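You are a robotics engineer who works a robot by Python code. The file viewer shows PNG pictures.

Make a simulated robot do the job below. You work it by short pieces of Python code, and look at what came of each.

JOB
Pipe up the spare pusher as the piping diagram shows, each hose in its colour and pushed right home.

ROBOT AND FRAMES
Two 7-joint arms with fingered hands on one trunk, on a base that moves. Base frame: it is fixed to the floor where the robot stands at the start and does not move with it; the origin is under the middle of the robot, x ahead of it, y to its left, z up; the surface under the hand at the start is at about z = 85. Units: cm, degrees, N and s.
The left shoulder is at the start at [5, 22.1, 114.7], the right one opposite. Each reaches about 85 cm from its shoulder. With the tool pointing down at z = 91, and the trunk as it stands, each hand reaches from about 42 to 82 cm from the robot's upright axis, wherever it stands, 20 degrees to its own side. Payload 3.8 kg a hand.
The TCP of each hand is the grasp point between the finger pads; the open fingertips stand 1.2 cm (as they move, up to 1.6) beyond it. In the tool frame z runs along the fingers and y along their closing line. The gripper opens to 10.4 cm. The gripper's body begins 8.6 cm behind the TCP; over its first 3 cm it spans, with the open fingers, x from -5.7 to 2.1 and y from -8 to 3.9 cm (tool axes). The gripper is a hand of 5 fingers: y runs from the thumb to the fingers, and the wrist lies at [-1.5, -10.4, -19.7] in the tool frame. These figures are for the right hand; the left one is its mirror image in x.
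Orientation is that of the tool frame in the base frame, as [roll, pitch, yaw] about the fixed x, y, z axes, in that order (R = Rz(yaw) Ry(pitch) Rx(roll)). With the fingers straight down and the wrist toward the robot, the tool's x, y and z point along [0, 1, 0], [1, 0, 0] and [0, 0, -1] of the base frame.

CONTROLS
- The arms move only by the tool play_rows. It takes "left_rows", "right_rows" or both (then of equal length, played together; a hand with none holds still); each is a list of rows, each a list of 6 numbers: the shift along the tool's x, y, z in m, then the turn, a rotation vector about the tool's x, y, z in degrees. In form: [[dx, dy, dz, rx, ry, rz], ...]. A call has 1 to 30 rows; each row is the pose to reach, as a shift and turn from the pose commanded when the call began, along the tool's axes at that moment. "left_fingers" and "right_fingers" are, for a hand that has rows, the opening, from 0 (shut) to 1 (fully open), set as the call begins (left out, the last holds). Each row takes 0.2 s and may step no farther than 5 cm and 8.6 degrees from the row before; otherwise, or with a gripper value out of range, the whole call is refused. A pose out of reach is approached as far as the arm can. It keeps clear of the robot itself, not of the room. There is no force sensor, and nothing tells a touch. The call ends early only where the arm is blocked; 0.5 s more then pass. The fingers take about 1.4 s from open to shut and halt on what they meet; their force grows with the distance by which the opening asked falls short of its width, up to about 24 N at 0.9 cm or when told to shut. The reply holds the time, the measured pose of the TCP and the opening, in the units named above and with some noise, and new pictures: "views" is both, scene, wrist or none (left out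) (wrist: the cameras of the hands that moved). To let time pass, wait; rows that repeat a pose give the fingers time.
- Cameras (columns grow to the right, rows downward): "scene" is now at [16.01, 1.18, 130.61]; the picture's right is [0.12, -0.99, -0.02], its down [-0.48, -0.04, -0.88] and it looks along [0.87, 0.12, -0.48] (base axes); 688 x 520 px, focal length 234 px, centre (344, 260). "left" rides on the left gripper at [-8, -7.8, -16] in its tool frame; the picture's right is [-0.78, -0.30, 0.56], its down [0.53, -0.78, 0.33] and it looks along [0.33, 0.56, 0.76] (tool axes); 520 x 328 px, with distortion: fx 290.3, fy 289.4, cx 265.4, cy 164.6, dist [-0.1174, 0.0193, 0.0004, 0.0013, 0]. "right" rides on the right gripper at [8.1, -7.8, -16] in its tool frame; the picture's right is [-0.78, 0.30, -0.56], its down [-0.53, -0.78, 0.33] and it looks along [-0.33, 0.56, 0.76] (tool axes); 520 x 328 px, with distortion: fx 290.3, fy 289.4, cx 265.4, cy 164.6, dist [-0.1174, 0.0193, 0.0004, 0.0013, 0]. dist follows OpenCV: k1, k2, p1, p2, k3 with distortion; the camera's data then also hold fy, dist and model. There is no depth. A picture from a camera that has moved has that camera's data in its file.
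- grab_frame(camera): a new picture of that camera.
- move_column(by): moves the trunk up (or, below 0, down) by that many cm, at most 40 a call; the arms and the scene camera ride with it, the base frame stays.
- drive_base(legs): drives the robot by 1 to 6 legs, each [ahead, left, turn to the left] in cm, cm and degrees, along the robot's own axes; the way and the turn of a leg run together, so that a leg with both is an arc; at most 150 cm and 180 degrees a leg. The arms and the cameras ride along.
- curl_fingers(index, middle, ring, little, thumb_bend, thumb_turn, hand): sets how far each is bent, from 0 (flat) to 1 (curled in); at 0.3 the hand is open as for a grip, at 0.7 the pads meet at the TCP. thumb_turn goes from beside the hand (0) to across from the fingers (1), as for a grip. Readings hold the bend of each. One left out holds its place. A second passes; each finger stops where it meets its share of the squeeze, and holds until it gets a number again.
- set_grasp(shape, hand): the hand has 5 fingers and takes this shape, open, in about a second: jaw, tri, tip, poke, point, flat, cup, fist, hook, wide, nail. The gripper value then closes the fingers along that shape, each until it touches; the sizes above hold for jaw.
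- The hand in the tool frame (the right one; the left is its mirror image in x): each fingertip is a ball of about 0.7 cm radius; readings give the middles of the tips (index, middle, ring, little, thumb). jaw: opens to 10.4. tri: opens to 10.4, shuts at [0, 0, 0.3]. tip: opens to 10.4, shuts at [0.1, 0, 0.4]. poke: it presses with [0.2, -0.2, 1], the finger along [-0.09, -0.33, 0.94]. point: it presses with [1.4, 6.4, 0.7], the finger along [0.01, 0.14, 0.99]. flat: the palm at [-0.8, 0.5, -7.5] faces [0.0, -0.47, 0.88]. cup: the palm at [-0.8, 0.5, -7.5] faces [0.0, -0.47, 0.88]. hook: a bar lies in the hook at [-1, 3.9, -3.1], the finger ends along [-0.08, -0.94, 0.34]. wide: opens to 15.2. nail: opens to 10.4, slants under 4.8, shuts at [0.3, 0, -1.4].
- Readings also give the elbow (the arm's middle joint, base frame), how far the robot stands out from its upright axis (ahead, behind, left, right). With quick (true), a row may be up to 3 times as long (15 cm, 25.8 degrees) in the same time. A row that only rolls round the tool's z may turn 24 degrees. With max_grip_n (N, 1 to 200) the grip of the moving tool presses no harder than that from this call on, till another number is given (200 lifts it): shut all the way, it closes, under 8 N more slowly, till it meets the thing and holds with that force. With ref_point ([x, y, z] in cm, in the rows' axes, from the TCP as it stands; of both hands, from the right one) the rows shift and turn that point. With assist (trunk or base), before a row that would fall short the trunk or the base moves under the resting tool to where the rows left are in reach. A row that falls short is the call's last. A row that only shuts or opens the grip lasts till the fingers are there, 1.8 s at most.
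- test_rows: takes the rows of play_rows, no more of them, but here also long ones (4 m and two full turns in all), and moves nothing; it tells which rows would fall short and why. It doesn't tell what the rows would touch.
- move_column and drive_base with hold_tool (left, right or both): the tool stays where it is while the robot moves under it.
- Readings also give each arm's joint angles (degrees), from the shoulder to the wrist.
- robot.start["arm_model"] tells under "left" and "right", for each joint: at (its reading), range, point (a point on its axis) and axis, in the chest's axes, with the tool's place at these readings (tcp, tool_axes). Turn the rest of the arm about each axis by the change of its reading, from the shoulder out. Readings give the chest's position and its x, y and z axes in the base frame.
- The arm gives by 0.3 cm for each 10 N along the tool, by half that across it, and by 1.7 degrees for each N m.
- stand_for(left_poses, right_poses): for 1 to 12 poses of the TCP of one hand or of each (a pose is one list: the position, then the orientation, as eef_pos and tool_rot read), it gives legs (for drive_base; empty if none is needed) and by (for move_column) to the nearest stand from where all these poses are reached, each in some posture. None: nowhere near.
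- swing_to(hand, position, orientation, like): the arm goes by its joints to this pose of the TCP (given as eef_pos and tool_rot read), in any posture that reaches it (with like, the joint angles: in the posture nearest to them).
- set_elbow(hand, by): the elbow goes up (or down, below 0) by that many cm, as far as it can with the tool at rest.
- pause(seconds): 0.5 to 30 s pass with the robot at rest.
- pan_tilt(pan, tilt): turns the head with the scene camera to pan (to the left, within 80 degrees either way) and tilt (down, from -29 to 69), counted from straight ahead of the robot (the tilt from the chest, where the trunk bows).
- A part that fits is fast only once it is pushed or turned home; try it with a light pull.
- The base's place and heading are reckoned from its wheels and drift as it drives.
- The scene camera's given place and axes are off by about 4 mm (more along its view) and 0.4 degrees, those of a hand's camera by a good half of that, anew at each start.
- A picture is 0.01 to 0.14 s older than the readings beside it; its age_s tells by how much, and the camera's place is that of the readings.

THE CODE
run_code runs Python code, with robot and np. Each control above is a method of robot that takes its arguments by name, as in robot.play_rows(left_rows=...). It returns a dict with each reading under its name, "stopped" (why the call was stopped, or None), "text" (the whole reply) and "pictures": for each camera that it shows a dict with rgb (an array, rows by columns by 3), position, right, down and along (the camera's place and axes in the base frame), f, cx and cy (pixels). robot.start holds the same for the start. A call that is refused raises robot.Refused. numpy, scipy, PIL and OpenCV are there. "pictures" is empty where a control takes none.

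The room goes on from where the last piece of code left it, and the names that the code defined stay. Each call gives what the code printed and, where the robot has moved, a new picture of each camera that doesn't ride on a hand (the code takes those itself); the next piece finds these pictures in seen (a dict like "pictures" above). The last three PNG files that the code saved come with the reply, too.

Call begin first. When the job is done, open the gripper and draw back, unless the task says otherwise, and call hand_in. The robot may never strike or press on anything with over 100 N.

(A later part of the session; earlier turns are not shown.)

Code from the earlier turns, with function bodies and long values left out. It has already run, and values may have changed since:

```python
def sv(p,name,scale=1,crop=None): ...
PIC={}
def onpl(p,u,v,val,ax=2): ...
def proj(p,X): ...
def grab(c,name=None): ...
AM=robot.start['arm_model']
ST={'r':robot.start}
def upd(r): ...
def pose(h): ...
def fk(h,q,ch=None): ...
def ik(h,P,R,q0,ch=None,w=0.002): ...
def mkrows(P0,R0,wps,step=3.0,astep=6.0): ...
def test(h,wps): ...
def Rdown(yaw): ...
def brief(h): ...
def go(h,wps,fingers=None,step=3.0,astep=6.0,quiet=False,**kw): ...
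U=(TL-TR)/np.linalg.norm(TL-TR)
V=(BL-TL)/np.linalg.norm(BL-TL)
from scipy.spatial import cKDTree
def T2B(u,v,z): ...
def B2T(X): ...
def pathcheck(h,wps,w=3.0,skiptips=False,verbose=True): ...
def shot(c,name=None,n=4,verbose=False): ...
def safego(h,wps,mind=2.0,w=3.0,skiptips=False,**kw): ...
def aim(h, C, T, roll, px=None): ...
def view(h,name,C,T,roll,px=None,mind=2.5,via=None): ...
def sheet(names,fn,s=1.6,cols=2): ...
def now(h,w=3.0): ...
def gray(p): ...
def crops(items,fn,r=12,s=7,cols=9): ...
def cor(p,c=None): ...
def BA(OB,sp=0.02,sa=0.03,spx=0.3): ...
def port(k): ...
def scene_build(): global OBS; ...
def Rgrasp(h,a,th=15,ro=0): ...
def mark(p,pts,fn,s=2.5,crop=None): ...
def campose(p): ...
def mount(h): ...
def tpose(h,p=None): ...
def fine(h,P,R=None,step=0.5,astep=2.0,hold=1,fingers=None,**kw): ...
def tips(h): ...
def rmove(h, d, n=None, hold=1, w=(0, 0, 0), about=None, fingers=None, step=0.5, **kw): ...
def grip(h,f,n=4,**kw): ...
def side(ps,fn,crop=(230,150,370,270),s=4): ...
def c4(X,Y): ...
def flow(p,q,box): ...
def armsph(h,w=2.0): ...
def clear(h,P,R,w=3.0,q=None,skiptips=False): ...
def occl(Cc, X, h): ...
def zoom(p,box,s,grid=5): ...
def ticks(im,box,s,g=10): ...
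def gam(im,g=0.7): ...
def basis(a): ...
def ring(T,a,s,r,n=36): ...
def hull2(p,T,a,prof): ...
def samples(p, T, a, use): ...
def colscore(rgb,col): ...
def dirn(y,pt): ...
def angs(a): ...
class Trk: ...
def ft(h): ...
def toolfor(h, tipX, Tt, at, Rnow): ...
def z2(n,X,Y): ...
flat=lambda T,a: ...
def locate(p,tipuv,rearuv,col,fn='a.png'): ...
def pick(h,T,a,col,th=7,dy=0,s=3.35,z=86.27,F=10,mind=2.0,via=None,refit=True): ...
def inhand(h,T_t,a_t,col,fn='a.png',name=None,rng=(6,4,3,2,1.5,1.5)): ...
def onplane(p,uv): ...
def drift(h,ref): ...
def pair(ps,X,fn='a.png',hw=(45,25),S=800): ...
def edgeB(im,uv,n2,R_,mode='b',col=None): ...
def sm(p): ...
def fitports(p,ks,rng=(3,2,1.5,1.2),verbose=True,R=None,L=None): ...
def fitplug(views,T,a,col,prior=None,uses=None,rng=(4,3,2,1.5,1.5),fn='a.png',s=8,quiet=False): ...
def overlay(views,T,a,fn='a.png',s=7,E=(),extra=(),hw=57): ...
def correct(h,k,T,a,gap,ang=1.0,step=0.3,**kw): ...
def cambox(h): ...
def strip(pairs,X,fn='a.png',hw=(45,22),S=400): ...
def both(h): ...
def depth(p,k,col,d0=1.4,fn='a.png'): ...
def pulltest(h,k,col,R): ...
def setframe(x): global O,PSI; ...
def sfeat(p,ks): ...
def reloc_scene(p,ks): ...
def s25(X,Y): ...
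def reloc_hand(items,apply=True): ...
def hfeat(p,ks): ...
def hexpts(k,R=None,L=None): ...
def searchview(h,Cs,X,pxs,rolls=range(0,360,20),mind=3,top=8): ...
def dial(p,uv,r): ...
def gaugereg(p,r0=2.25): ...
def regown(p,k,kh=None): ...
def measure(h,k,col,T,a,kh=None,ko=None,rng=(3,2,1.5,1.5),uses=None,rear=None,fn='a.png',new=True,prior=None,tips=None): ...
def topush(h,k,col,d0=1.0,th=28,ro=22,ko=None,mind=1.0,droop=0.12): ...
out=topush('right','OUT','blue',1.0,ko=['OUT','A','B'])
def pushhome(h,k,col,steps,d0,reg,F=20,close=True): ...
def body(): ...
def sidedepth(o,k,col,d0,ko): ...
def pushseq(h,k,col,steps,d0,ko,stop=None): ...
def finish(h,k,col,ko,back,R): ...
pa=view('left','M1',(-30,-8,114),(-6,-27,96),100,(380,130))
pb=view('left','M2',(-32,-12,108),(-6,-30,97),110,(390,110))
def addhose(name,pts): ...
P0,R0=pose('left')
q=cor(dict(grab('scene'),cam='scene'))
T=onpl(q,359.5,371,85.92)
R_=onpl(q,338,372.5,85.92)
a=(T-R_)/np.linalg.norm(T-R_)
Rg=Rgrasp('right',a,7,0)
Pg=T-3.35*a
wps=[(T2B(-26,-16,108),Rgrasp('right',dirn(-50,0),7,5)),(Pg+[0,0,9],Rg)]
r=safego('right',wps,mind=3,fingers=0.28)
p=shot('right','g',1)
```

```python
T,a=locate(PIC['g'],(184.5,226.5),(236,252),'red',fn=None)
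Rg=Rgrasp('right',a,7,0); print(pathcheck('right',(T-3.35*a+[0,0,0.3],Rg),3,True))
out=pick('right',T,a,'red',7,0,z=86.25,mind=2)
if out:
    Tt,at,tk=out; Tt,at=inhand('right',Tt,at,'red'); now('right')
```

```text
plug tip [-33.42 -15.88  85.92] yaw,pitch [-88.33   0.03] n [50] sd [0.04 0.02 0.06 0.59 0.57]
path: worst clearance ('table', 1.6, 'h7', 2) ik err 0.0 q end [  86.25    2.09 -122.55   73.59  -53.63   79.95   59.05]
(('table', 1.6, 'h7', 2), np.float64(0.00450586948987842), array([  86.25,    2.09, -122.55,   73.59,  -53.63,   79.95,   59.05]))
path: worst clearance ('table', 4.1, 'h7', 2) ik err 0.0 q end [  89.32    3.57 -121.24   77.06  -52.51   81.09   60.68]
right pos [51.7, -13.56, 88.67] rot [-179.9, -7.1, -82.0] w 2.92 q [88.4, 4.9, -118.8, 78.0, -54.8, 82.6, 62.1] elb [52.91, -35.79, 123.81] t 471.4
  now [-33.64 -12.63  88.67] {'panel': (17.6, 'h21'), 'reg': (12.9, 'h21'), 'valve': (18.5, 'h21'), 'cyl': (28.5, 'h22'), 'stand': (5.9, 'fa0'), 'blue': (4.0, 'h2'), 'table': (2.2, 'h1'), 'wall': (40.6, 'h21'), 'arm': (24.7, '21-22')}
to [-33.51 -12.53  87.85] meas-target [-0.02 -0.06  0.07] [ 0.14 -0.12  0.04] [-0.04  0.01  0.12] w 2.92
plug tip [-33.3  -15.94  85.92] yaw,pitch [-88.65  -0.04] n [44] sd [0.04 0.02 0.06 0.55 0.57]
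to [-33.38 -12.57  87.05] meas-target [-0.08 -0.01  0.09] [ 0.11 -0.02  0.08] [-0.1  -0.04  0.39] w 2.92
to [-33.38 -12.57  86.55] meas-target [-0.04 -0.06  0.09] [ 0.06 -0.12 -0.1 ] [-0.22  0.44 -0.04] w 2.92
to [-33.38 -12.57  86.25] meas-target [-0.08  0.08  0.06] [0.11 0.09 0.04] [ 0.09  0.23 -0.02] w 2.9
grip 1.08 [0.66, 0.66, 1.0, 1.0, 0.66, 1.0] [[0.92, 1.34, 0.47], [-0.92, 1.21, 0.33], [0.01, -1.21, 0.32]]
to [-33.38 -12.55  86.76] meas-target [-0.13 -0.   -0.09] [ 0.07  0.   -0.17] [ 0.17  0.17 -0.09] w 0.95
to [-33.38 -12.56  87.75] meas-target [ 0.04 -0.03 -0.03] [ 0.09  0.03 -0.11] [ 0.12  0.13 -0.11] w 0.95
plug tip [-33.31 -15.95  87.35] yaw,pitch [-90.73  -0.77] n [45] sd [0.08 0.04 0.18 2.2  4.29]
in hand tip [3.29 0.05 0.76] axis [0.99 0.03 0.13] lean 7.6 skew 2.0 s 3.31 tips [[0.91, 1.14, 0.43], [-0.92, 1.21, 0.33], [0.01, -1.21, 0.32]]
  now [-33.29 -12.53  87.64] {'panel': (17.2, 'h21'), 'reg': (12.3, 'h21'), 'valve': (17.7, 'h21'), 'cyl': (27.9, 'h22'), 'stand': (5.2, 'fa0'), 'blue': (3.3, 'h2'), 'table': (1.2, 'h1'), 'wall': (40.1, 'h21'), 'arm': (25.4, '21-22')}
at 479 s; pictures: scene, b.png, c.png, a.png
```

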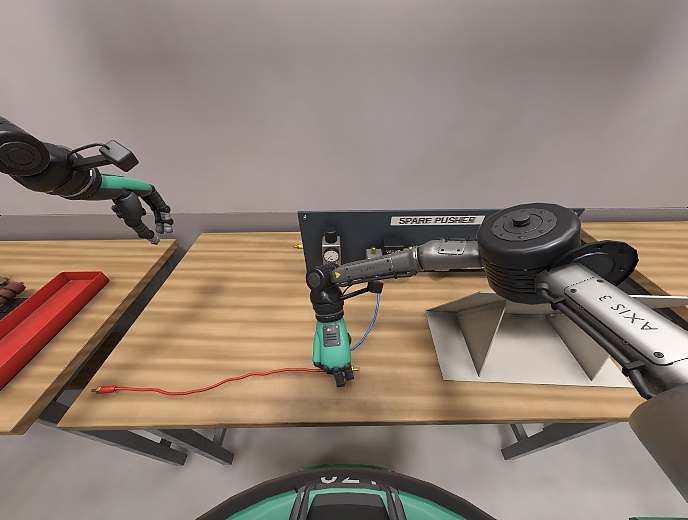

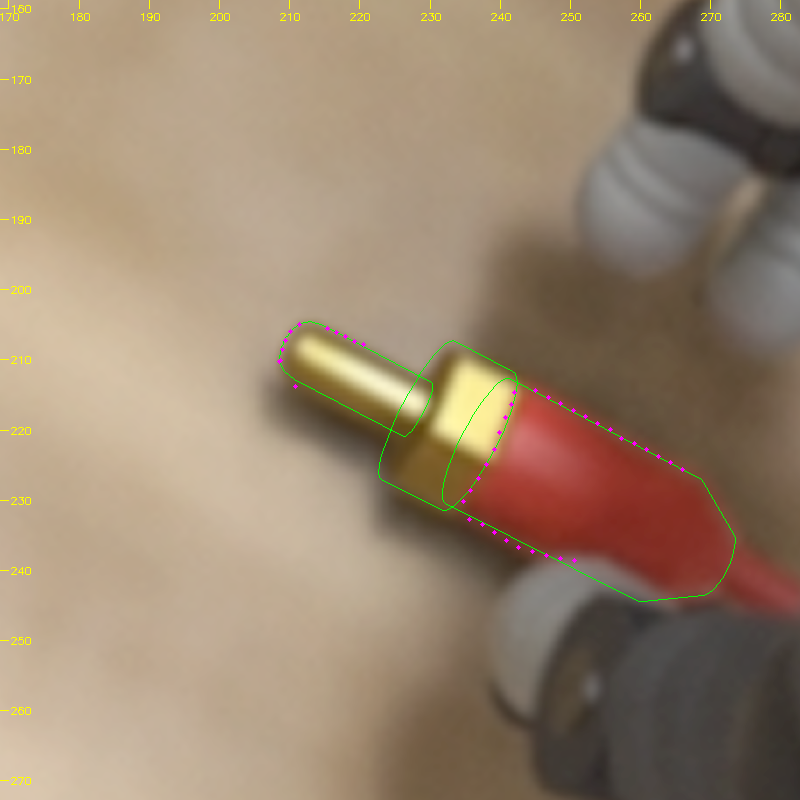

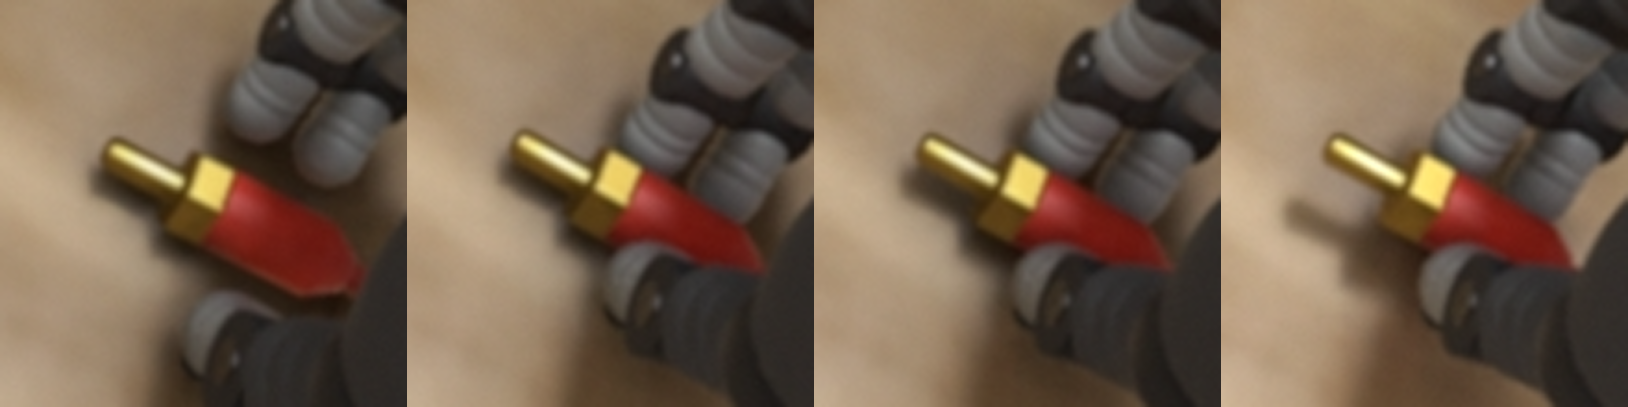

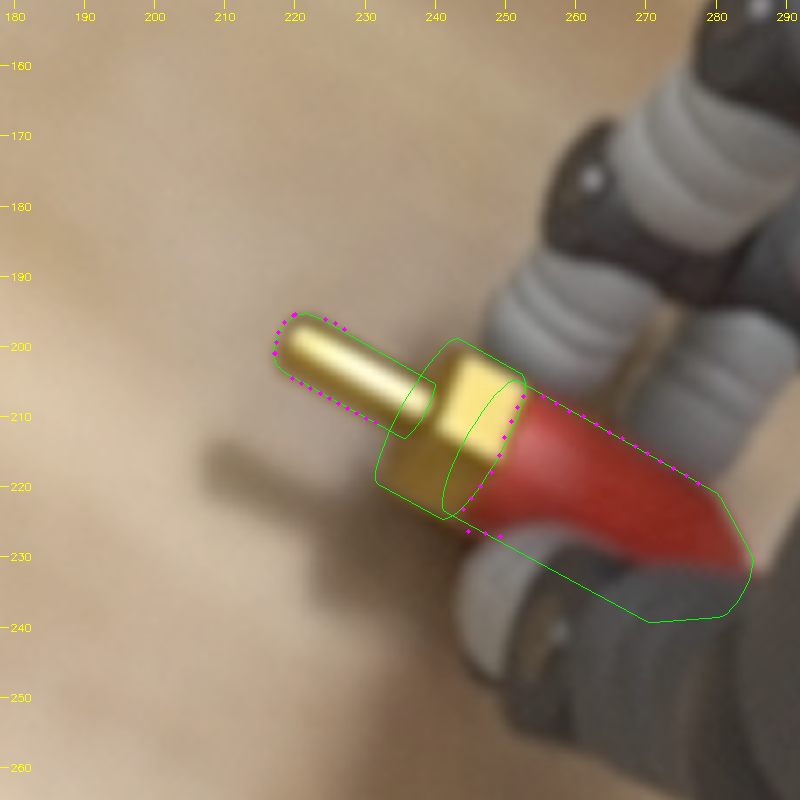

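```python
ref=shot('right',n=1); grip('right',0,4,max_grip_n=13); drift('right',ref)
def W_(u,v,z,yaw,ro,th=7): return (T2B(u,v,z),Rgrasp('right',dirn(yaw,0),th,ro))
Ri=Rgrasp('right',U,7,18); Pi=port('PUSH')-2.0*U-Ri@Tt+[0,0,0.2]
wps=[W_(-33,-16,92,-80,0),W_(-30,-22,94,-50,0),W_(-23,-26,94,-25,5),W_(-15,-30,94,-15,10),W_(-12.5,-36,94,-15,15),(Pi-0.5*U,Ri),(Pi,Ri)]
def plan(h,wps,w=1.4,step=4):
    P0,R0=tpose(h); q=np.array(ST['r'][h+'_joint angles'])
    for P,R in mkrows(P0,R0,wps,step,15):
        q,e,ea=ik(h,P,R,q,w=0.01); c=clear(h,P,R,w,q,False); print(B2T(P).round(0),q.round(0),B2T(fk(h,q)[2][3]).round(0),round(e,1),{k:v for k,v in c.items() if v[0]<5})
plan('right',wps); test('right',wps)
```

```text
grip 0.96 [0.67, 0.66, 1.0, 1.0, 0.67, 1.0] [[0.78, 1.24, 0.38], [-0.92, 1.21, 0.33], [-0.09, -1.34, 0.36]]
drift px [0.13 0.5 ] w 0.96 [[0.78, 1.24, 0.38], [-0.92, 1.21, 0.33], [-0.09, -1.34, 0.36]]
[-33. -14.  90.] [  90.    7. -119.   81.  -56.   85.   59.] [-35. -36. 125.] 0.0 {'blue': (4.4, 'h2'), 'table': (3.4, 'h1')}
[-33. -16.  92.] [  93.   10. -118.   85.  -56.   87.   57.] [-35. -37. 127.] 0.0 {}
[-32. -18.  93.] [  95.   10. -119.   87.  -60.   90.   49.] [-35. -38. 127.] 0.0 {}
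[-31. -20.  93.] [  97.   11. -121.   89.  -63.   93.   41.] [-35. -38. 128.] 0.0 {}
[-30. -22.  94.] [ 100.   13. -122.   92.  -68.   94.   33.] [-35. -39. 130.] 0.0 {}
[-28. -23.  94.] [ 101.   14. -123.   93.  -73.   94.   24.] [-35. -40. 130.] 0.0 {}
[-25. -25.  94.] [ 102.   16. -125.   93.  -78.   92.   16.] [-36. -40. 131.] 0.0 {}
[-23. -26.  94.] [ 104.   17. -126.   94.  -83.   90.    7.] [-36. -41. 131.] 0.0 {'stand': (4.8, 'h5')}
[-20. -27.  94.] [ 104.   19. -127.   91.  -85.   88.    0.] [-36. -42. 131.] 0.0 {'stand': (3.5, 'h5')}
[-18. -29.  94.] [ 104.   20. -127.   88.  -87.   85.   -7.] [-36. -43. 131.] 0.0 {'stand': (3.1, 'h6')}
[-15. -30.  94.] [ 103.   22. -127.   84.  -89.   83.  -14.] [-36. -43. 131.] 0.0 {'stand': (3.0, 'h13')}
[-14. -33.  94.] [ 104.   26. -128.   84.  -90.   80.  -18.] [-37. -46. 131.] 0.0 {'panel': (4.4, 'h22'), 'stand': (2.3, 'h13')}
[-12. -36.  94.] [ 104.   30. -128.   82.  -90.   77.  -23.] [-38. -48. 131.] 0.0 {'panel': (3.6, 'h22'), 'stand': (3.3, 'h13')}
[-12. -40.  94.] [ 105.   36. -130.   84.  -93.   72.  -33.] [-40. -50. 131.] 0.0 {'panel': (3.3, 'h22'), 'stand': (3.9, 'h13')}
[-12. -43.  93.] [ 105.   41. -131.   84.  -96.   67.  -44.] [-41. -52. 131.] 0.0 {'panel': (3.1, 'h22'), 'stand': (4.5, 'h11')}
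[-11. -43.  93.] [ 105.   41. -131.   82.  -95.   67.  -45.] [-41. -52. 131.] 0.0 {'panel': (2.7, 'h22'), 'cyl': (4.5, 'h0'), 'stand': (4.9, 'h11')}
every row is in reach
right fingertips at the last pose, as now bent (base frame): [[78.2, -42.4, 92.5], [76.5, -42.5, 92.3], [74.2, -43.3, 99.2], [72.9, -43.4, 99.6], [77.1, -40.1, 93.3]]
at 480 s; pictures: scene
```

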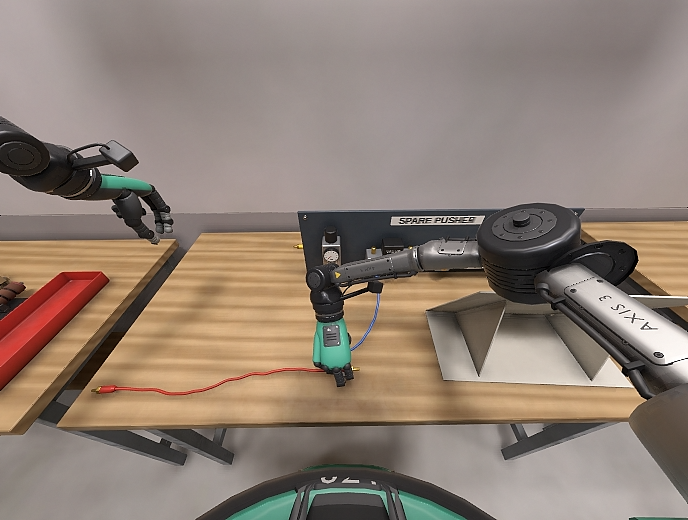

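```python
wps=[W_(-33,-16,92,-80,0),W_(-30,-21,94,-50,0),W_(-23,-24.5,95,-25,5),W_(-13.5,-28.5,95,-8,10),W_(-11.8,-35,94.5,-8,15),(Pi-0.3*U,Ri),(Pi,Ri)]
r=safego('right',wps[:4],step=1.2,astep=3,mind=2.5,w=1.4,skiptips=True) if pathcheck('right',wps[:4],1.4,True)[0][1]>2.5 else go('right',wps[:4],step=1.2,astep=3)
now('right',1.4); drift('right',ref)
plan('right',wps[4:])
```

```text
path: worst clearance ('panel', 4.8, 'h22', 13) ik err 0.01 q end [ 103.86   19.64 -126.54   82.    -90.28   82.27  -20.43]
path: worst clearance ('panel', 4.8, 'h22', 13) ik err 0.01 q end [ 103.86   19.64 -126.54   82.    -90.28   82.27  -20.43]
right pos [73.49, -27.15, 95.18] rot [-170.2, -7.1, -2.9] w 0.9 q [103.7, 19.7, -126.3, 82.2, -90.7, 82.6, -20.1] elb [52.34, -43.55, 131.29] t 487.5
  now [-13.46 -28.52  95.18] {'panel': (4.9, 'h22'), 'reg': (13.3, 'h22'), 'valve': (6.9, 'h0'), 'cyl': (11.1, 'h5'), 'stand': (5.1, 'h13'), 'blue': (5.1, 'h2'), 'table': (8.5, 'h1'), 'wall': (26.3, 'h22'), 'arm': (31.5, '21-22')}
drift px None w 0.9 [[0.81, 1.16, 0.31], [-0.84, 1.17, 0.49], [-0.09, -1.34, 0.36]]
[-13. -32.  95.] [ 104.   25. -127.   83.  -92.   79.  -24.] [-37. -45. 131.] 0.0 {'panel': (4.3, 'h22'), 'stand': (4.0, 'h13')}
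[-12. -35.  95.] [ 104.   30. -128.   82.  -92.   76.  -28.] [-38. -47. 131.] 0.0 {'panel': (3.6, 'h22'), 'stand': (4.5, 'h13')}
[-12. -38.  94.] [ 104.   34. -129.   83.  -94.   73.  -33.] [-39. -49. 131.] 0.0 {'panel': (3.3, 'h22'), 'stand': (4.5, 'h13')}
[-12. -40.  94.] [ 104.   38. -130.   83.  -95.   70.  -38.] [-40. -51. 131.] 0.0 {'panel': (3.1, 'h22'), 'cyl': (4.9, 'h0'), 'stand': (4.6, 'h13')}
[-12. -43.  93.] [ 104.   41. -130.   83.  -96.   67.  -44.] [-41. -52. 131.] 0.0 {'panel': (2.9, 'h22'), 'cyl': (4.8, 'h0'), 'stand': (4.6, 'h11')}
[-11. -43.  93.] [ 104.   41. -130.   82.  -96.   67.  -45.] [-41. -52. 131.] 0.0 {'panel': (2.7, 'h22'), 'cyl': (4.5, 'h0'), 'stand': (4.9, 'h11')}
at 487 s; pictures: scene
```

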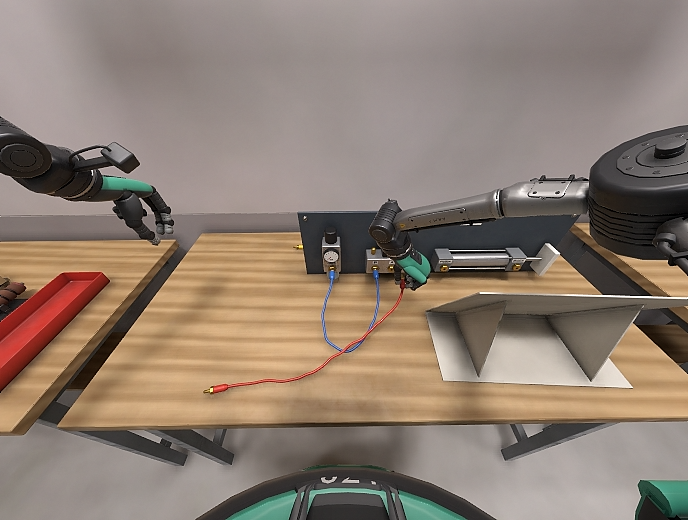

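```python
r=go('right',wps[4:],step=1.0,astep=3); now('right',1.4)
Tt,at=inhand('right',Tt,at,'red',name='g'); sv(PIC['g'],'b.png',2)
res=searchview('left',[(-14,-14,104),(-14,-10,106),(-16,-14,108),(-12,-8,108)],port('PUSH')-1.5*U,[(400,130),(440,200)],range(0,360,20),top=12)
```

```text
right pos [77.13, -41.5, 93.07] rot [-161.5, -6.7, 4.0] w 0.72 q [100.0, 42.9, -124.4, 81.7, -99.0, 69.5, -45.4] elb [48.28, -54.55, 129.5] t 491.4
  now [-11.41 -43.18  93.07] {'panel': (2.8, 'h22'), 'reg': (26.0, 'h21'), 'valve': (8.5, 'h8'), 'cyl': (4.6, 'h0'), 'stand': (4.7, 'h11'), 'blue': (18.0, 'h8'), 'table': (6.2, 'h1'), 'wall': (24.9, 'h22'), 'arm': (49.1, '21-22')}
plug tip [ -7.88 -43.14  92.66] yaw,pitch [-7.79  0.7 ] n [52] sd [0.04 0.03 0.18 0.87 4.7 ]
in hand tip [3.42 0.24 0.69] axis [0.99 0.13 0.06] lean 3.8 skew 7.3 s 3.32 tips [[0.83, 1.2, 0.33], [-0.79, 1.03, 0.27], [0.24, -1.28, 0.39]]
(-14, -10, 106) (400, 130) 220 2.6 [-16.15 -29.39 106.55] [ 75.97  24.94 -90.98  87.13 129.67 -28.77 171.  ] ('reg', 5.7, 'h22')
(-14, -10, 106) (400, 130) 240 2.6 [-18.48 -28.91 104.25] [ 46.53  20.54 -58.41  91.49  86.77 -48.7  167.44] ('reg', 5.6, 'h22')
(-14, -10, 106) (400, 130) 260 2.6 [-19.88 -28.03 101.4 ] [ 40.51  21.08 -55.96  93.    79.39 -49.31 148.16] ('reg', 5.6, 'h22')
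(-14, -10, 106) (440, 200) 200 2.6 [-17.28 -29.24 106.02] [  88.19   19.51 -104.17   77.81  158.01  -41.74  171.  ] ('reg', 5.6, 'h22')
(-14, -10, 106) (440, 200) 240 2.6 [-20.41 -27.55 100.36] [ 56.74  23.42 -70.48  90.42  90.15 -53.45 170.29] ('reg', 5.6, 'h22')
(-14, -10, 106) (440, 200) 220 2.6 [-19.36 -28.59 103.41] [ 80.84  23.27 -96.47  85.34 130.87 -39.87 171.  ] ('reg', 5.5, 'h22')
(-16, -14, 108) (440, 200) 280 2.6 [-20.89 -29.43  97.1 ] [ 37.49  10.87 -53.12  93.36  50.34 -68.47 160.44] ('blue', 4.8, 'h5')
(-12, -8, 108) (440, 200) 260 2.6 [-19.35 -23.36  98.47] [ 46.85  24.64 -58.46  92.08  76.72 -62.77 147.28] ('reg', 4.8, 'h22')
(-14, -10, 106) (400, 130) 160 2.6 [ -6.83 -28.06 107.86] [  88.5    14.07 -106.88   61.14    4.63   36.84   10.46] ('panel', 4.7, 'h2')
(-14, -10, 106) (400, 130) 180 2.6 [ -9.96 -28.93 108.47] [  90.2    17.48 -107.3    71.47   -0.36   32.1    -4.69] ('arm', 4.7, '4-21')
(-12, -8, 108) (400, 130) 180 2.6 [ -9.54 -27.27 109.85] [  92.51   18.   -107.65   68.49   -3.85   40.04   -2.78] ('reg', 4.7, 'h22')
(-12, -8, 108) (400, 130) 200 2.6 [-12.79 -27.46 109.29] [ 86.86  23.21 -99.16  78.29 155.55 -36.71 171.  ] ('reg', 4.6, 'h22')
at 491 s; pictures: scene, a.png, b.png
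```

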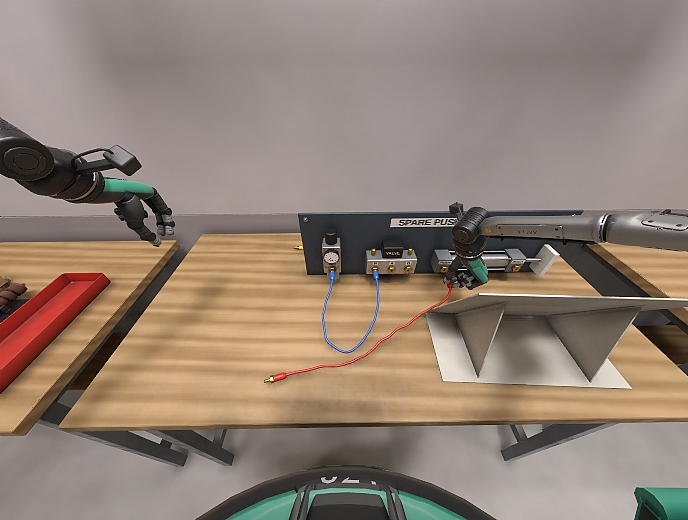

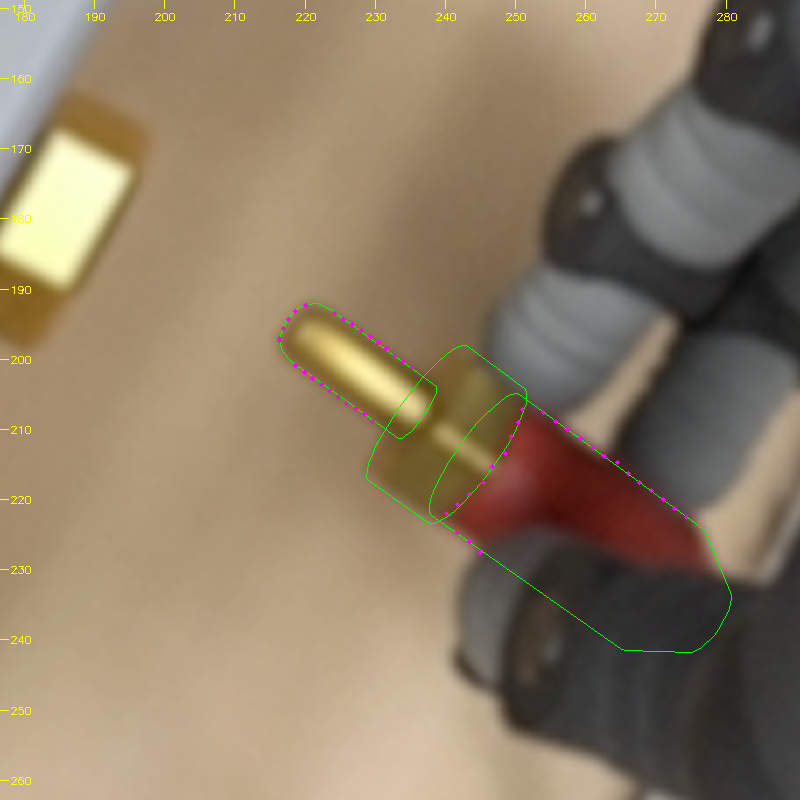

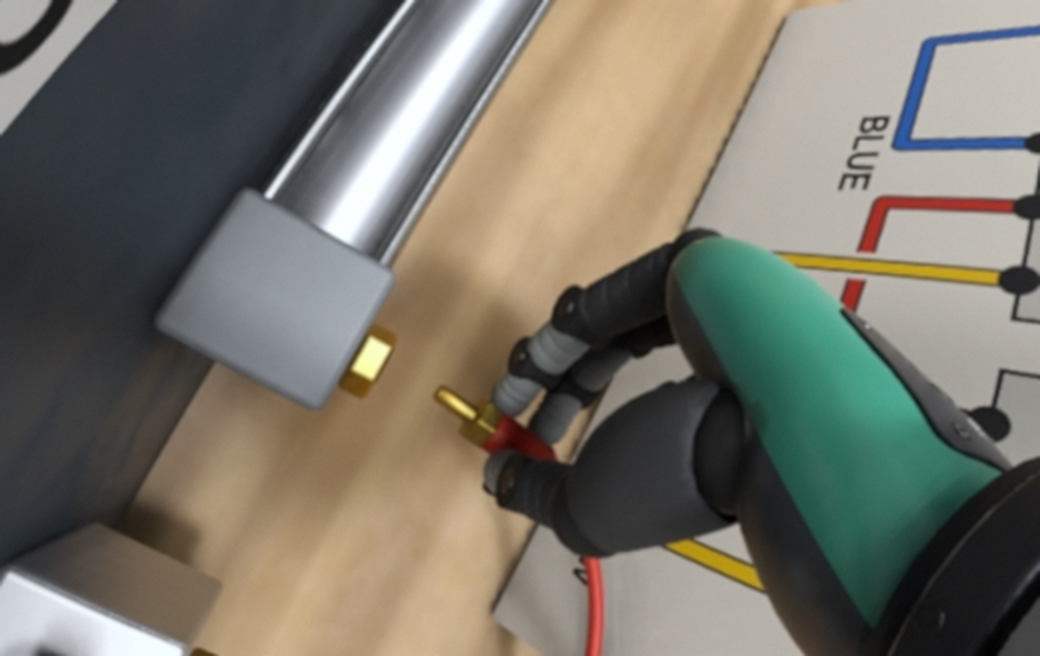

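```python
import inspect
brief('left'); brief('right')
P,R=aim('left',T2B(-14,-10,106),port('PUSH')-1.5*U,260,(400,130))
print(B2T(P))
wps=[(P+[0,0,10]+V*8,R),(P,R)]
plan('left',wps)
print(pathcheck('left',wps))
```

```text
left pos [63.34, 24.64, 115.07] rot [180.0, 0.1, 100.0] w 2.02 q [64.8, 85.1, -49.8, 114.9, 72.8, -72.2, 35.5] elb [22.35, 34.59, 127.17] t 491.4
right pos [77.13, -41.5, 93.07] rot [-161.5, -6.7, 4.0] w 0.72 q [100.0, 42.9, -124.4, 81.7, -99.0, 69.5, -45.4] elb [48.28, -54.55, 129.5] t 491.4
[-19.88 -28.03 101.4 ]
[-18.  20. 115.] [ 67.  78. -50. 113.  74. -81.  46.] [-54.  38. 126.] 0.0 {}
[-18.  17. 114.] [ 69.  72. -50. 110.  77. -87.  56.] [-52.  37. 125.] 0.0 {}
[-18.  13. 114.] [ 69.  66. -51. 108.  80. -91.  66.] [-49.  36. 124.] 0.0 {}
[-19.   9. 114.] [ 69.  62. -51. 105.  84. -92.  76.] [-48.  34. 123.] 0.0 {}
[-19.   6. 113.] [ 68.  58. -51. 104.  87. -92.  86.] [-46.  33. 122.] 0.0 {}
[-19.   2. 113.] [ 67.  55. -51. 103.  91. -91.  96.] [-45.  32. 121.] 0.0 {}
[-19.  -2. 113.] [ 65.  52. -51. 102.  94. -87. 106.] [-44.  31. 120.] 0.0 {}
[-19.  -5. 113.] [ 62.  50. -51. 103.  96. -83. 116.] [-44.  30. 119.] 0.0 {}
[-19.  -9. 112.] [ 59.  47. -51. 104.  98. -77. 125.] [-44.  29. 118.] 0.0 {}
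[-20. -13. 112.] [ 56.  44. -51. 105.  98. -70. 135.] [-44.  28. 116.] 0.0 {}
[-20. -16. 112.] [ 52.  41. -52. 106.  96. -62. 144.] [-44.  27. 114.] 0.0 {}
[-20. -20. 111.] [ 49.  37. -53. 107.  92. -54. 154.] [-44.  25. 112.] 0.0 {}
[-20. -22. 109.] [ 48.  34. -55. 105.  89. -52. 154.] [-43.  24. 111.] 0.0 {}
[-20. -24. 106.] [ 47.  31. -58. 101.  87. -49. 153.] [-43.  22. 110.] 0.0 {}
[-20. -26. 104.] [ 46.  27. -60.  97.  85. -47. 151.] [-43.  21. 109.] 0.0 {}
[-20. -28. 101.] [ 45.  24. -62.  93.  83. -45. 149.] [-43.  19. 108.] 0.0 {}
path: worst clearance ('reg', 5.6, 'h22', 21) ik err 0.01 q end [ 44.72  23.45 -61.43  93.01  83.15 -45.26 149.02]
(('reg', 5.6, 'h22', 21), np.float64(0.01062323842949404), array([ 44.72,  23.45, -61.43,  93.01,  83.15, -45.26, 149.02]))
at 493 s; pictures: none, as the robot has not moved
```

```python
r=safego('left',wps,3); upd(robot.pause(seconds=0.5))
P,R=tpose('right'); T=P+R@Tt; a=R@at; print(B2T(T),angs(a))
shot('right','gh',1); shot('left','go',1)
sheet(['gh','go'],'b.png')
T,a,qh,qo=measure('right','PUSH','red',T,a,new=False)
```

```text
path: worst clearance ('reg', 5.6, 'h22', 21) ik err 0.01 q end [ 44.72  23.45 -61.43  93.01  83.15 -45.26 149.02]
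left pos [66.86, -27.45, 101.5] rot [-83.5, -9.2, -163.9] w 2.02 q [45.4, 24.3, -62.2, 94.5, 83.1, -44.7, 150.4] elb [39.32, 16.73, 108.26] t 499.2
[ -7.91 -43.17  92.66] (np.float64(-7.770547277959327), np.float64(0.7106455951632137))
port offset px [2.42 1.36] grow 0.16 n 68 mad 0.08
port offset px [-1.83  0.35] grow -0.26 n 39 mad 0.14
Traceback (most recent call last):
  File "code97", line 5, in <module>
    T,a,qh,qo=measure('right','PUSH','red',T,a,new=False)
              ~~~~~~~^^^^^^^^^^^^^^^^^^^^^^^^^^^^^^^^^^^^
  File "code78", line 13, in measure
    T,a=fitplug([qh,qo],T,a,col,prior,uses,rng=rng,fn=fn)
        ~~~~~~~^^^^^^^^^^^^^^^^^^^^^^^^^^^^^^^^^^^^^^^^^^
  File "code54", line 57, in fitplug
    so=least_squares(f,x,x_scale=[.1,.1,.1,2,2]); x=so.x
  File "code54", line 55, in f
    r=np.concatenate(r); r=np.sign(r)*np.sqrt(2*np.log1p(r*r/2))
ValueError: need at least one array to concatenate
at 500 s; pictures: scene, b.png
```

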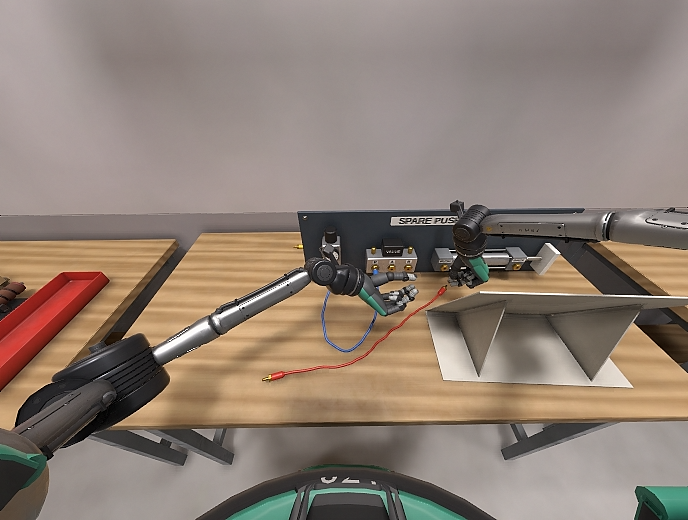

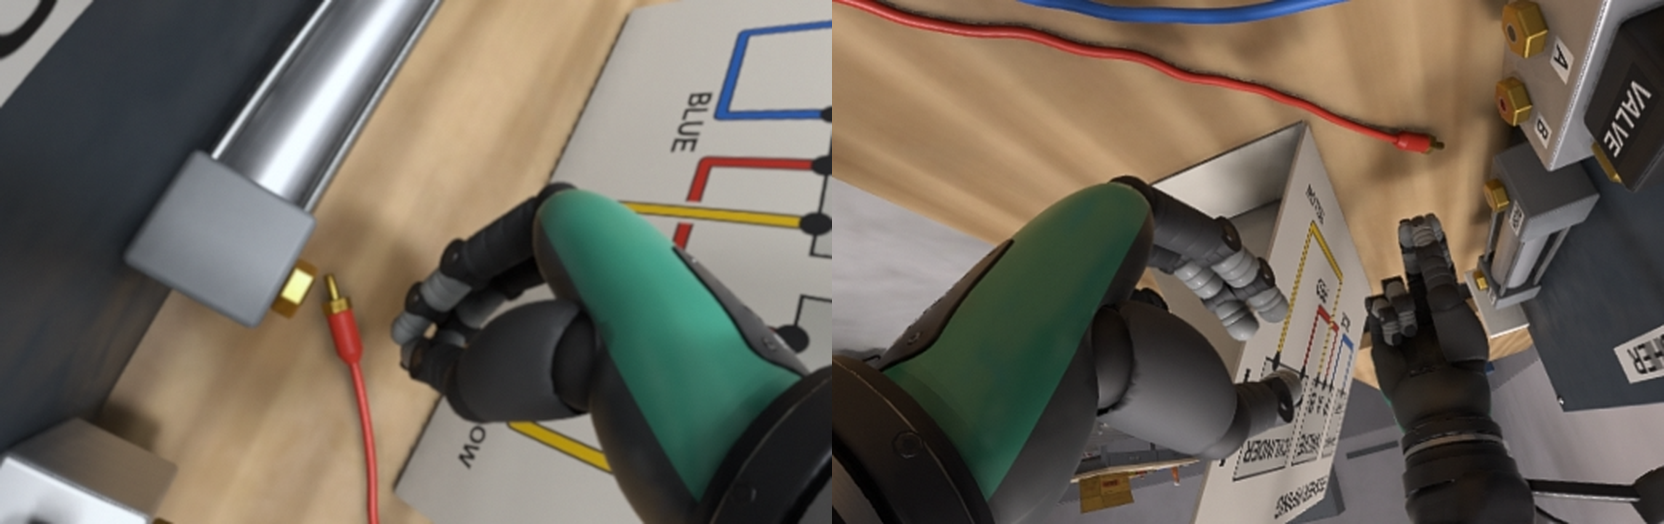

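```python
r=ST['r']; print(r['right_gripper_width'],r['right_bend'],r['right_fingertips'],r['right_shape'])
print(Tt,at); print(list(PIC.keys()))
pc=cor(PIC['gh']); 
t=onpl(pc,331/1.6,276/1.6,85.92); r_=onpl(pc,354/1.6,364/1.6,85.92); print(B2T(t),B2T(r_),np.linalg.norm(t-r_),angs(t-r_))
po=cor(PIC['go']); 
t=onpl(po,(1445-832)/1.6,147/1.6,85.92); r_=onpl(po,(1397-832)/1.6,139/1.6,85.92); print(B2T(t),B2T(r_),np.linalg.norm(t-r_),angs(t-r_))
sv(PIC['gh'],'a.png',4,(160,130,340,300))
sv(PIC['g'],'b.png',2)
```

```text
0.01 [0.7, 0.71, 1.0, 1.0, 0.7, 1.0] [[0.7, 0.55, 0.33], [-0.99, 0.27, 0.2], [-2.5, -0.32, -6.64], [-3.71, -0.54, -7.02], [0.05, -0.06, 0.2]] tri
[3.42 0.24 0.69] [0.99 0.13 0.06]
['s0', 's1', 'l0', 'r0', 's2', 's3', 'l1', 'r1', 'r2', 'r3', 'r4', 'sh_tri', 'sh_tip', 'sh_nail', 'sh_jaw', 's4', 'r5', 's5', 'L1', 'L2', 'L3', 'L4', 'L5', 'L7', 'R1', 'R2', 'R3', 'R4', 'R5', 'g', 'd0', 'd1', 'd2', 'd3', 'h1', 'gr', 'gl', 'gh', 'go', 'M1', 'M2']
[ -7.16 -45.23  85.92] [-10.56 -41.55  85.92] 5.013876458754565 (np.float64(-47.25831710838936), np.float64(0.0))
[ -6.78 -45.46  85.92] [-10.45 -41.6   85.92] 5.318643435864933 (np.float64(-46.451633777457445), np.float64(0.0))
at 500 s; pictures: a.png, b.png
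```

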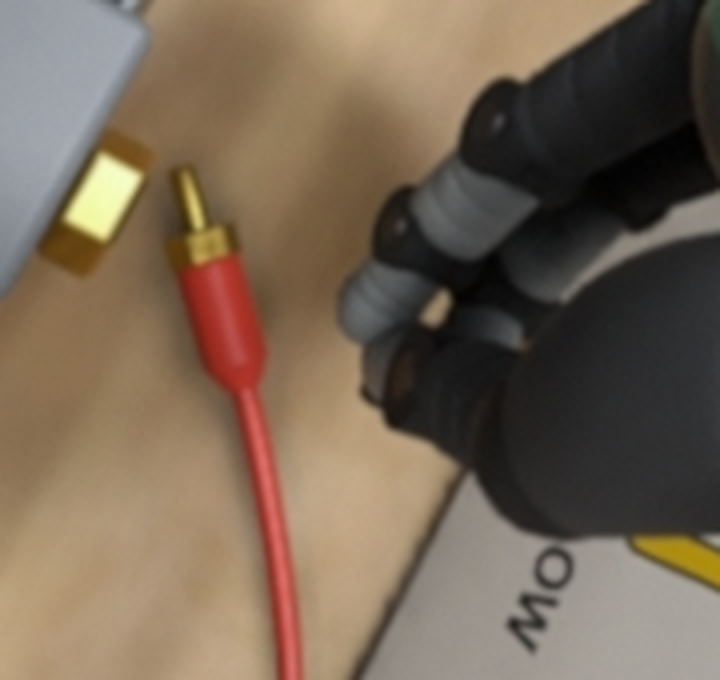

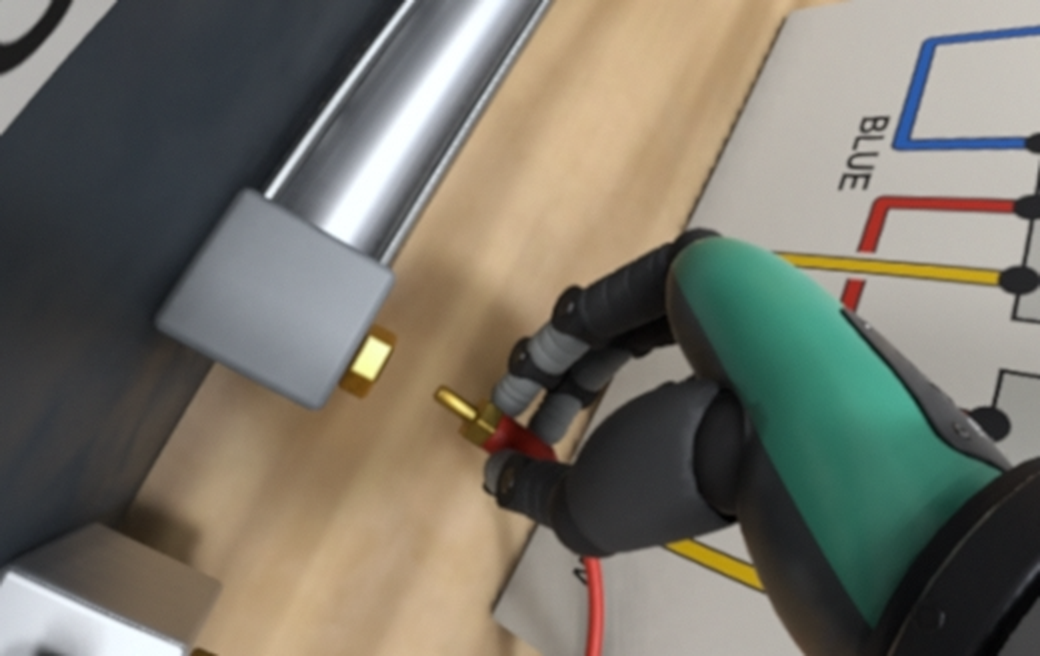

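```python
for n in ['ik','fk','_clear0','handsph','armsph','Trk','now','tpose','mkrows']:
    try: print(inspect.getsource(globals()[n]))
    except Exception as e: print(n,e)
Tr,ar=locate(PIC['gh'],(331/1.6,276/1.6),(354/1.6,364/1.6),'red')
print([ (j['range']) for j in robot.start['arm_model']['right']['joints']] if 'joints' in robot.start['arm_model']['right'] else robot.start['arm_model']['right'].keys())
```

```text
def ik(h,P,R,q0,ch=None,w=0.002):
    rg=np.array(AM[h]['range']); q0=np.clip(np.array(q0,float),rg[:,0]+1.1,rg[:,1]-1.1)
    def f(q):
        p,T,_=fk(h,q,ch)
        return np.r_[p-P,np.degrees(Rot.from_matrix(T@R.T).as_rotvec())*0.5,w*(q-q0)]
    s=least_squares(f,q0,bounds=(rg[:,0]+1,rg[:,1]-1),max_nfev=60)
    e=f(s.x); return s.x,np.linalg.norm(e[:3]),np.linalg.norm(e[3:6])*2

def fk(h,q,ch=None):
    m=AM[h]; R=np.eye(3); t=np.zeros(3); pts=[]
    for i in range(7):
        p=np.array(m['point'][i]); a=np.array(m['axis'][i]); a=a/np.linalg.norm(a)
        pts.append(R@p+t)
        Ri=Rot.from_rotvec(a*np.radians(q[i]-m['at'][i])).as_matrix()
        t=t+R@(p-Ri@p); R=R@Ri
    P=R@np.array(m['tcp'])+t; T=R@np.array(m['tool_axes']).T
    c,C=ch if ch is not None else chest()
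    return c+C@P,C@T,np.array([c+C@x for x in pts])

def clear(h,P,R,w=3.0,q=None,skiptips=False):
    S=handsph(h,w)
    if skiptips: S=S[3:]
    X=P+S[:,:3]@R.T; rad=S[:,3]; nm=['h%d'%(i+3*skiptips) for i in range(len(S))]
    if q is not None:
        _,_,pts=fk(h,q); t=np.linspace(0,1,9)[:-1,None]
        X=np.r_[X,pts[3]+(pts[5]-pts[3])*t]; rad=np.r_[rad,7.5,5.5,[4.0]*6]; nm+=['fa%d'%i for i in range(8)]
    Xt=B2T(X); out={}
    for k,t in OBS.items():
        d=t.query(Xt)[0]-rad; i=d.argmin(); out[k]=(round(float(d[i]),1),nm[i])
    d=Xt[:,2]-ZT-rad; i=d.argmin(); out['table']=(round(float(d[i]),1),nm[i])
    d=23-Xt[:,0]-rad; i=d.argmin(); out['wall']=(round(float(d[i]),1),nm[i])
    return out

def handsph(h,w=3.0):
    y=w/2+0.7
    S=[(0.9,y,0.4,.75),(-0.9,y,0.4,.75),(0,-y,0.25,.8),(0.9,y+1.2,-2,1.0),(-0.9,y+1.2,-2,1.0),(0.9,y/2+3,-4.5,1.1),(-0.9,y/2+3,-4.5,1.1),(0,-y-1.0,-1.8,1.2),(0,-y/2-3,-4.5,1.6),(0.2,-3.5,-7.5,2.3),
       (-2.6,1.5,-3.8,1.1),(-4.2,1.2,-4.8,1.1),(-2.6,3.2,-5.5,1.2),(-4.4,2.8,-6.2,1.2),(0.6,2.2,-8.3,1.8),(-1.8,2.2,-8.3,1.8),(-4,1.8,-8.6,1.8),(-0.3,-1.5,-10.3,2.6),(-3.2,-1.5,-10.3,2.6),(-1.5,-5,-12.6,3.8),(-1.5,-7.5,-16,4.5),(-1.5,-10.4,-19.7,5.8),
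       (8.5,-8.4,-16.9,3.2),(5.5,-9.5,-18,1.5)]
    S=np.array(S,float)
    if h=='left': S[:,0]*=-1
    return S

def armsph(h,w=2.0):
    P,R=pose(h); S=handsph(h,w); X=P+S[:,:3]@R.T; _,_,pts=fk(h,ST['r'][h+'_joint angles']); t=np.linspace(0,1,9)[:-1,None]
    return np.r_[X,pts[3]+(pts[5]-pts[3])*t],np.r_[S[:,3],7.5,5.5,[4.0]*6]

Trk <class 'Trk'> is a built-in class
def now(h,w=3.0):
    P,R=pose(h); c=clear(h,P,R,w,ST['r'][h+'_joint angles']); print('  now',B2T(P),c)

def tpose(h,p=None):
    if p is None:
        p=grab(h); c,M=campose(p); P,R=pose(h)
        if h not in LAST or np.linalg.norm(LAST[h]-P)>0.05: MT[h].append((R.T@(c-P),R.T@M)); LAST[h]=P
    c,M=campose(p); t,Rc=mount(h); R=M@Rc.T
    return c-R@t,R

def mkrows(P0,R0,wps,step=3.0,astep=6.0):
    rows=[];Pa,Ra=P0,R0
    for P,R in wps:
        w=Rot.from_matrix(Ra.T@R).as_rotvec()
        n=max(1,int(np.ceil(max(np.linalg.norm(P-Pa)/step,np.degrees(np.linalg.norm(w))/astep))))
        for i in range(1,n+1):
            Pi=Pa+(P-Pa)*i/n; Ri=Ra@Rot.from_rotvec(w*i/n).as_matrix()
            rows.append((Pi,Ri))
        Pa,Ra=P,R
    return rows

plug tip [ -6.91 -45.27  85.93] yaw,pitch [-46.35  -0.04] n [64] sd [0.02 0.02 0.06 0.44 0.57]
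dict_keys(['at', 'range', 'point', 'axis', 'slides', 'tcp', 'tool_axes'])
at 500 s; pictures: a.png
```

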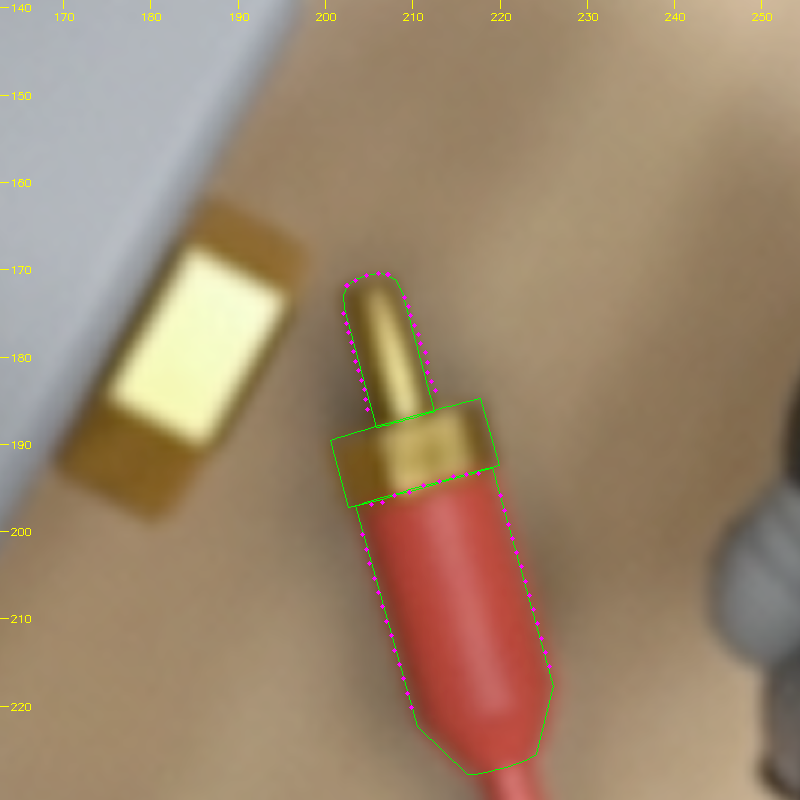

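```python
print(AM['right']['range'],AM['left']['range'])
qR=np.array(ST['r']['right_joint angles']); qL=np.array(ST['r']['left_joint angles'])
Pg=Tr-3.35*ar; Pg[2]=86.25
for nm,h,a_,th,q0 in [('R rev','right',-ar,0,[60,60,-80,90,-70,-30,-40]),('R rev','right',-ar,-8,[60,60,-80,90,-70,-30,-40]),('R norm','right',ar,7,qR),('L norm','left',ar,3,[80,40,-90,80,80,-50,40])]:
    R=Rgrasp(h,a_,th,0); q,e,ea=ik(h,Pg,R,q0); print(nm,q.round(0),round(e,1),round(ea,1),clear(h,Pg,R,3,q,True),B2T(fk(h,q)[2][3]))
s=cor(dict(grab('scene'),cam='scene')); PIC['s6']=s
sv(s,'a.png',5,(230,260,470,400))
t=onpl(s,263,380,85.92); r_=onpl(s,285,374,85.92); print(B2T(t),B2T(r_),angs(t-r_))
for px in [(300,371),(330,367),(350,361),(370,351),(390,334),(410,317),(437,296)]: print(B2T(onpl(s,*px,85.5)))
```

```text
[[-66.0, 170.0], [-23.0, 147.0], [-147.0, 147.0], [2.0, 144.0], [-164.0, 164.0], [-115.0, 115.0], [-172.0, 172.0]] [[-66.0, 170.0], [-23.0, 147.0], [-147.0, 147.0], [2.0, 144.0], [-164.0, 164.0], [-115.0, 115.0], [-172.0, 172.0]]
R rev [ 36.  37. -28.  66.  71. -61. -47.] 0.0 0.0 {'panel': (3.0, 'h13'), 'reg': (27.0, 'h5'), 'valve': (4.4, 'h5'), 'cyl': (-1.5, 'h16'), 'stand': (-3.1, 'fa5'), 'blue': (15.9, 'h5'), 'table': (1.6, 'h7'), 'wall': (26.0, 'h13'), 'arm': (10.0, '22-1')} [-48.52 -51.3  109.02]
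R rev [ 35.  44. -37.  74.  69. -51. -41.] 0.0 0.0 {'panel': (3.6, 'h13'), 'reg': (26.6, 'h5'), 'valve': (4.1, 'h5'), 'cyl': (-0.9, 'h16'), 'stand': (-3.5, 'fa5'), 'blue': (15.4, 'h5'), 'table': (1.6, 'h7'), 'wall': (26.6, 'h13'), 'arm': (8.3, '22-1')} [-50.02 -53.53 110.05]
R norm [  75.    2. -122.   11.  -87.   94.  -31.] 0.7 1.1 {'panel': (-2.7, 'h22'), 'reg': (15.8, 'h21'), 'valve': (-0.8, 'h20'), 'cyl': (0.1, 'h9'), 'stand': (-0.2, 'fa1'), 'blue': (10.9, 'h21'), 'table': (1.6, 'h7'), 'wall': (18.5, 'h22'), 'arm': (4.3, '29-2')} [-36.36 -33.66 117.31]
L norm [ 65. -22. -90.  42.  30. -76. 118.] 11.2 15.7 {'panel': (4.7, 'h5'), 'reg': (24.6, 'fa6'), 'valve': (4.3, 'h6'), 'cyl': (-0.2, 'h5'), 'stand': (2.5, 'fa7'), 'blue': (13.8, 'h13'), 'table': (1.6, 'h7'), 'wall': (27.7, 'h5'), 'arm': (-5.4, '20-18')} [-40.06  -4.28 115.78]
[-34.87   6.33  85.92] [-33.64   1.53  85.92] (np.float64(104.34236205358822), np.float64(0.0))
[-32.86  -1.79  85.5 ]
[-32.07  -8.84  85.5 ]
[-30.72 -13.67  85.5 ]
[-28.3  -18.78  85.5 ]
[-23.72 -24.57  85.5 ]
[-18.57 -31.08  85.5 ]
[-11.25 -41.03  85.5 ]
at 500 s; pictures: a.png
```

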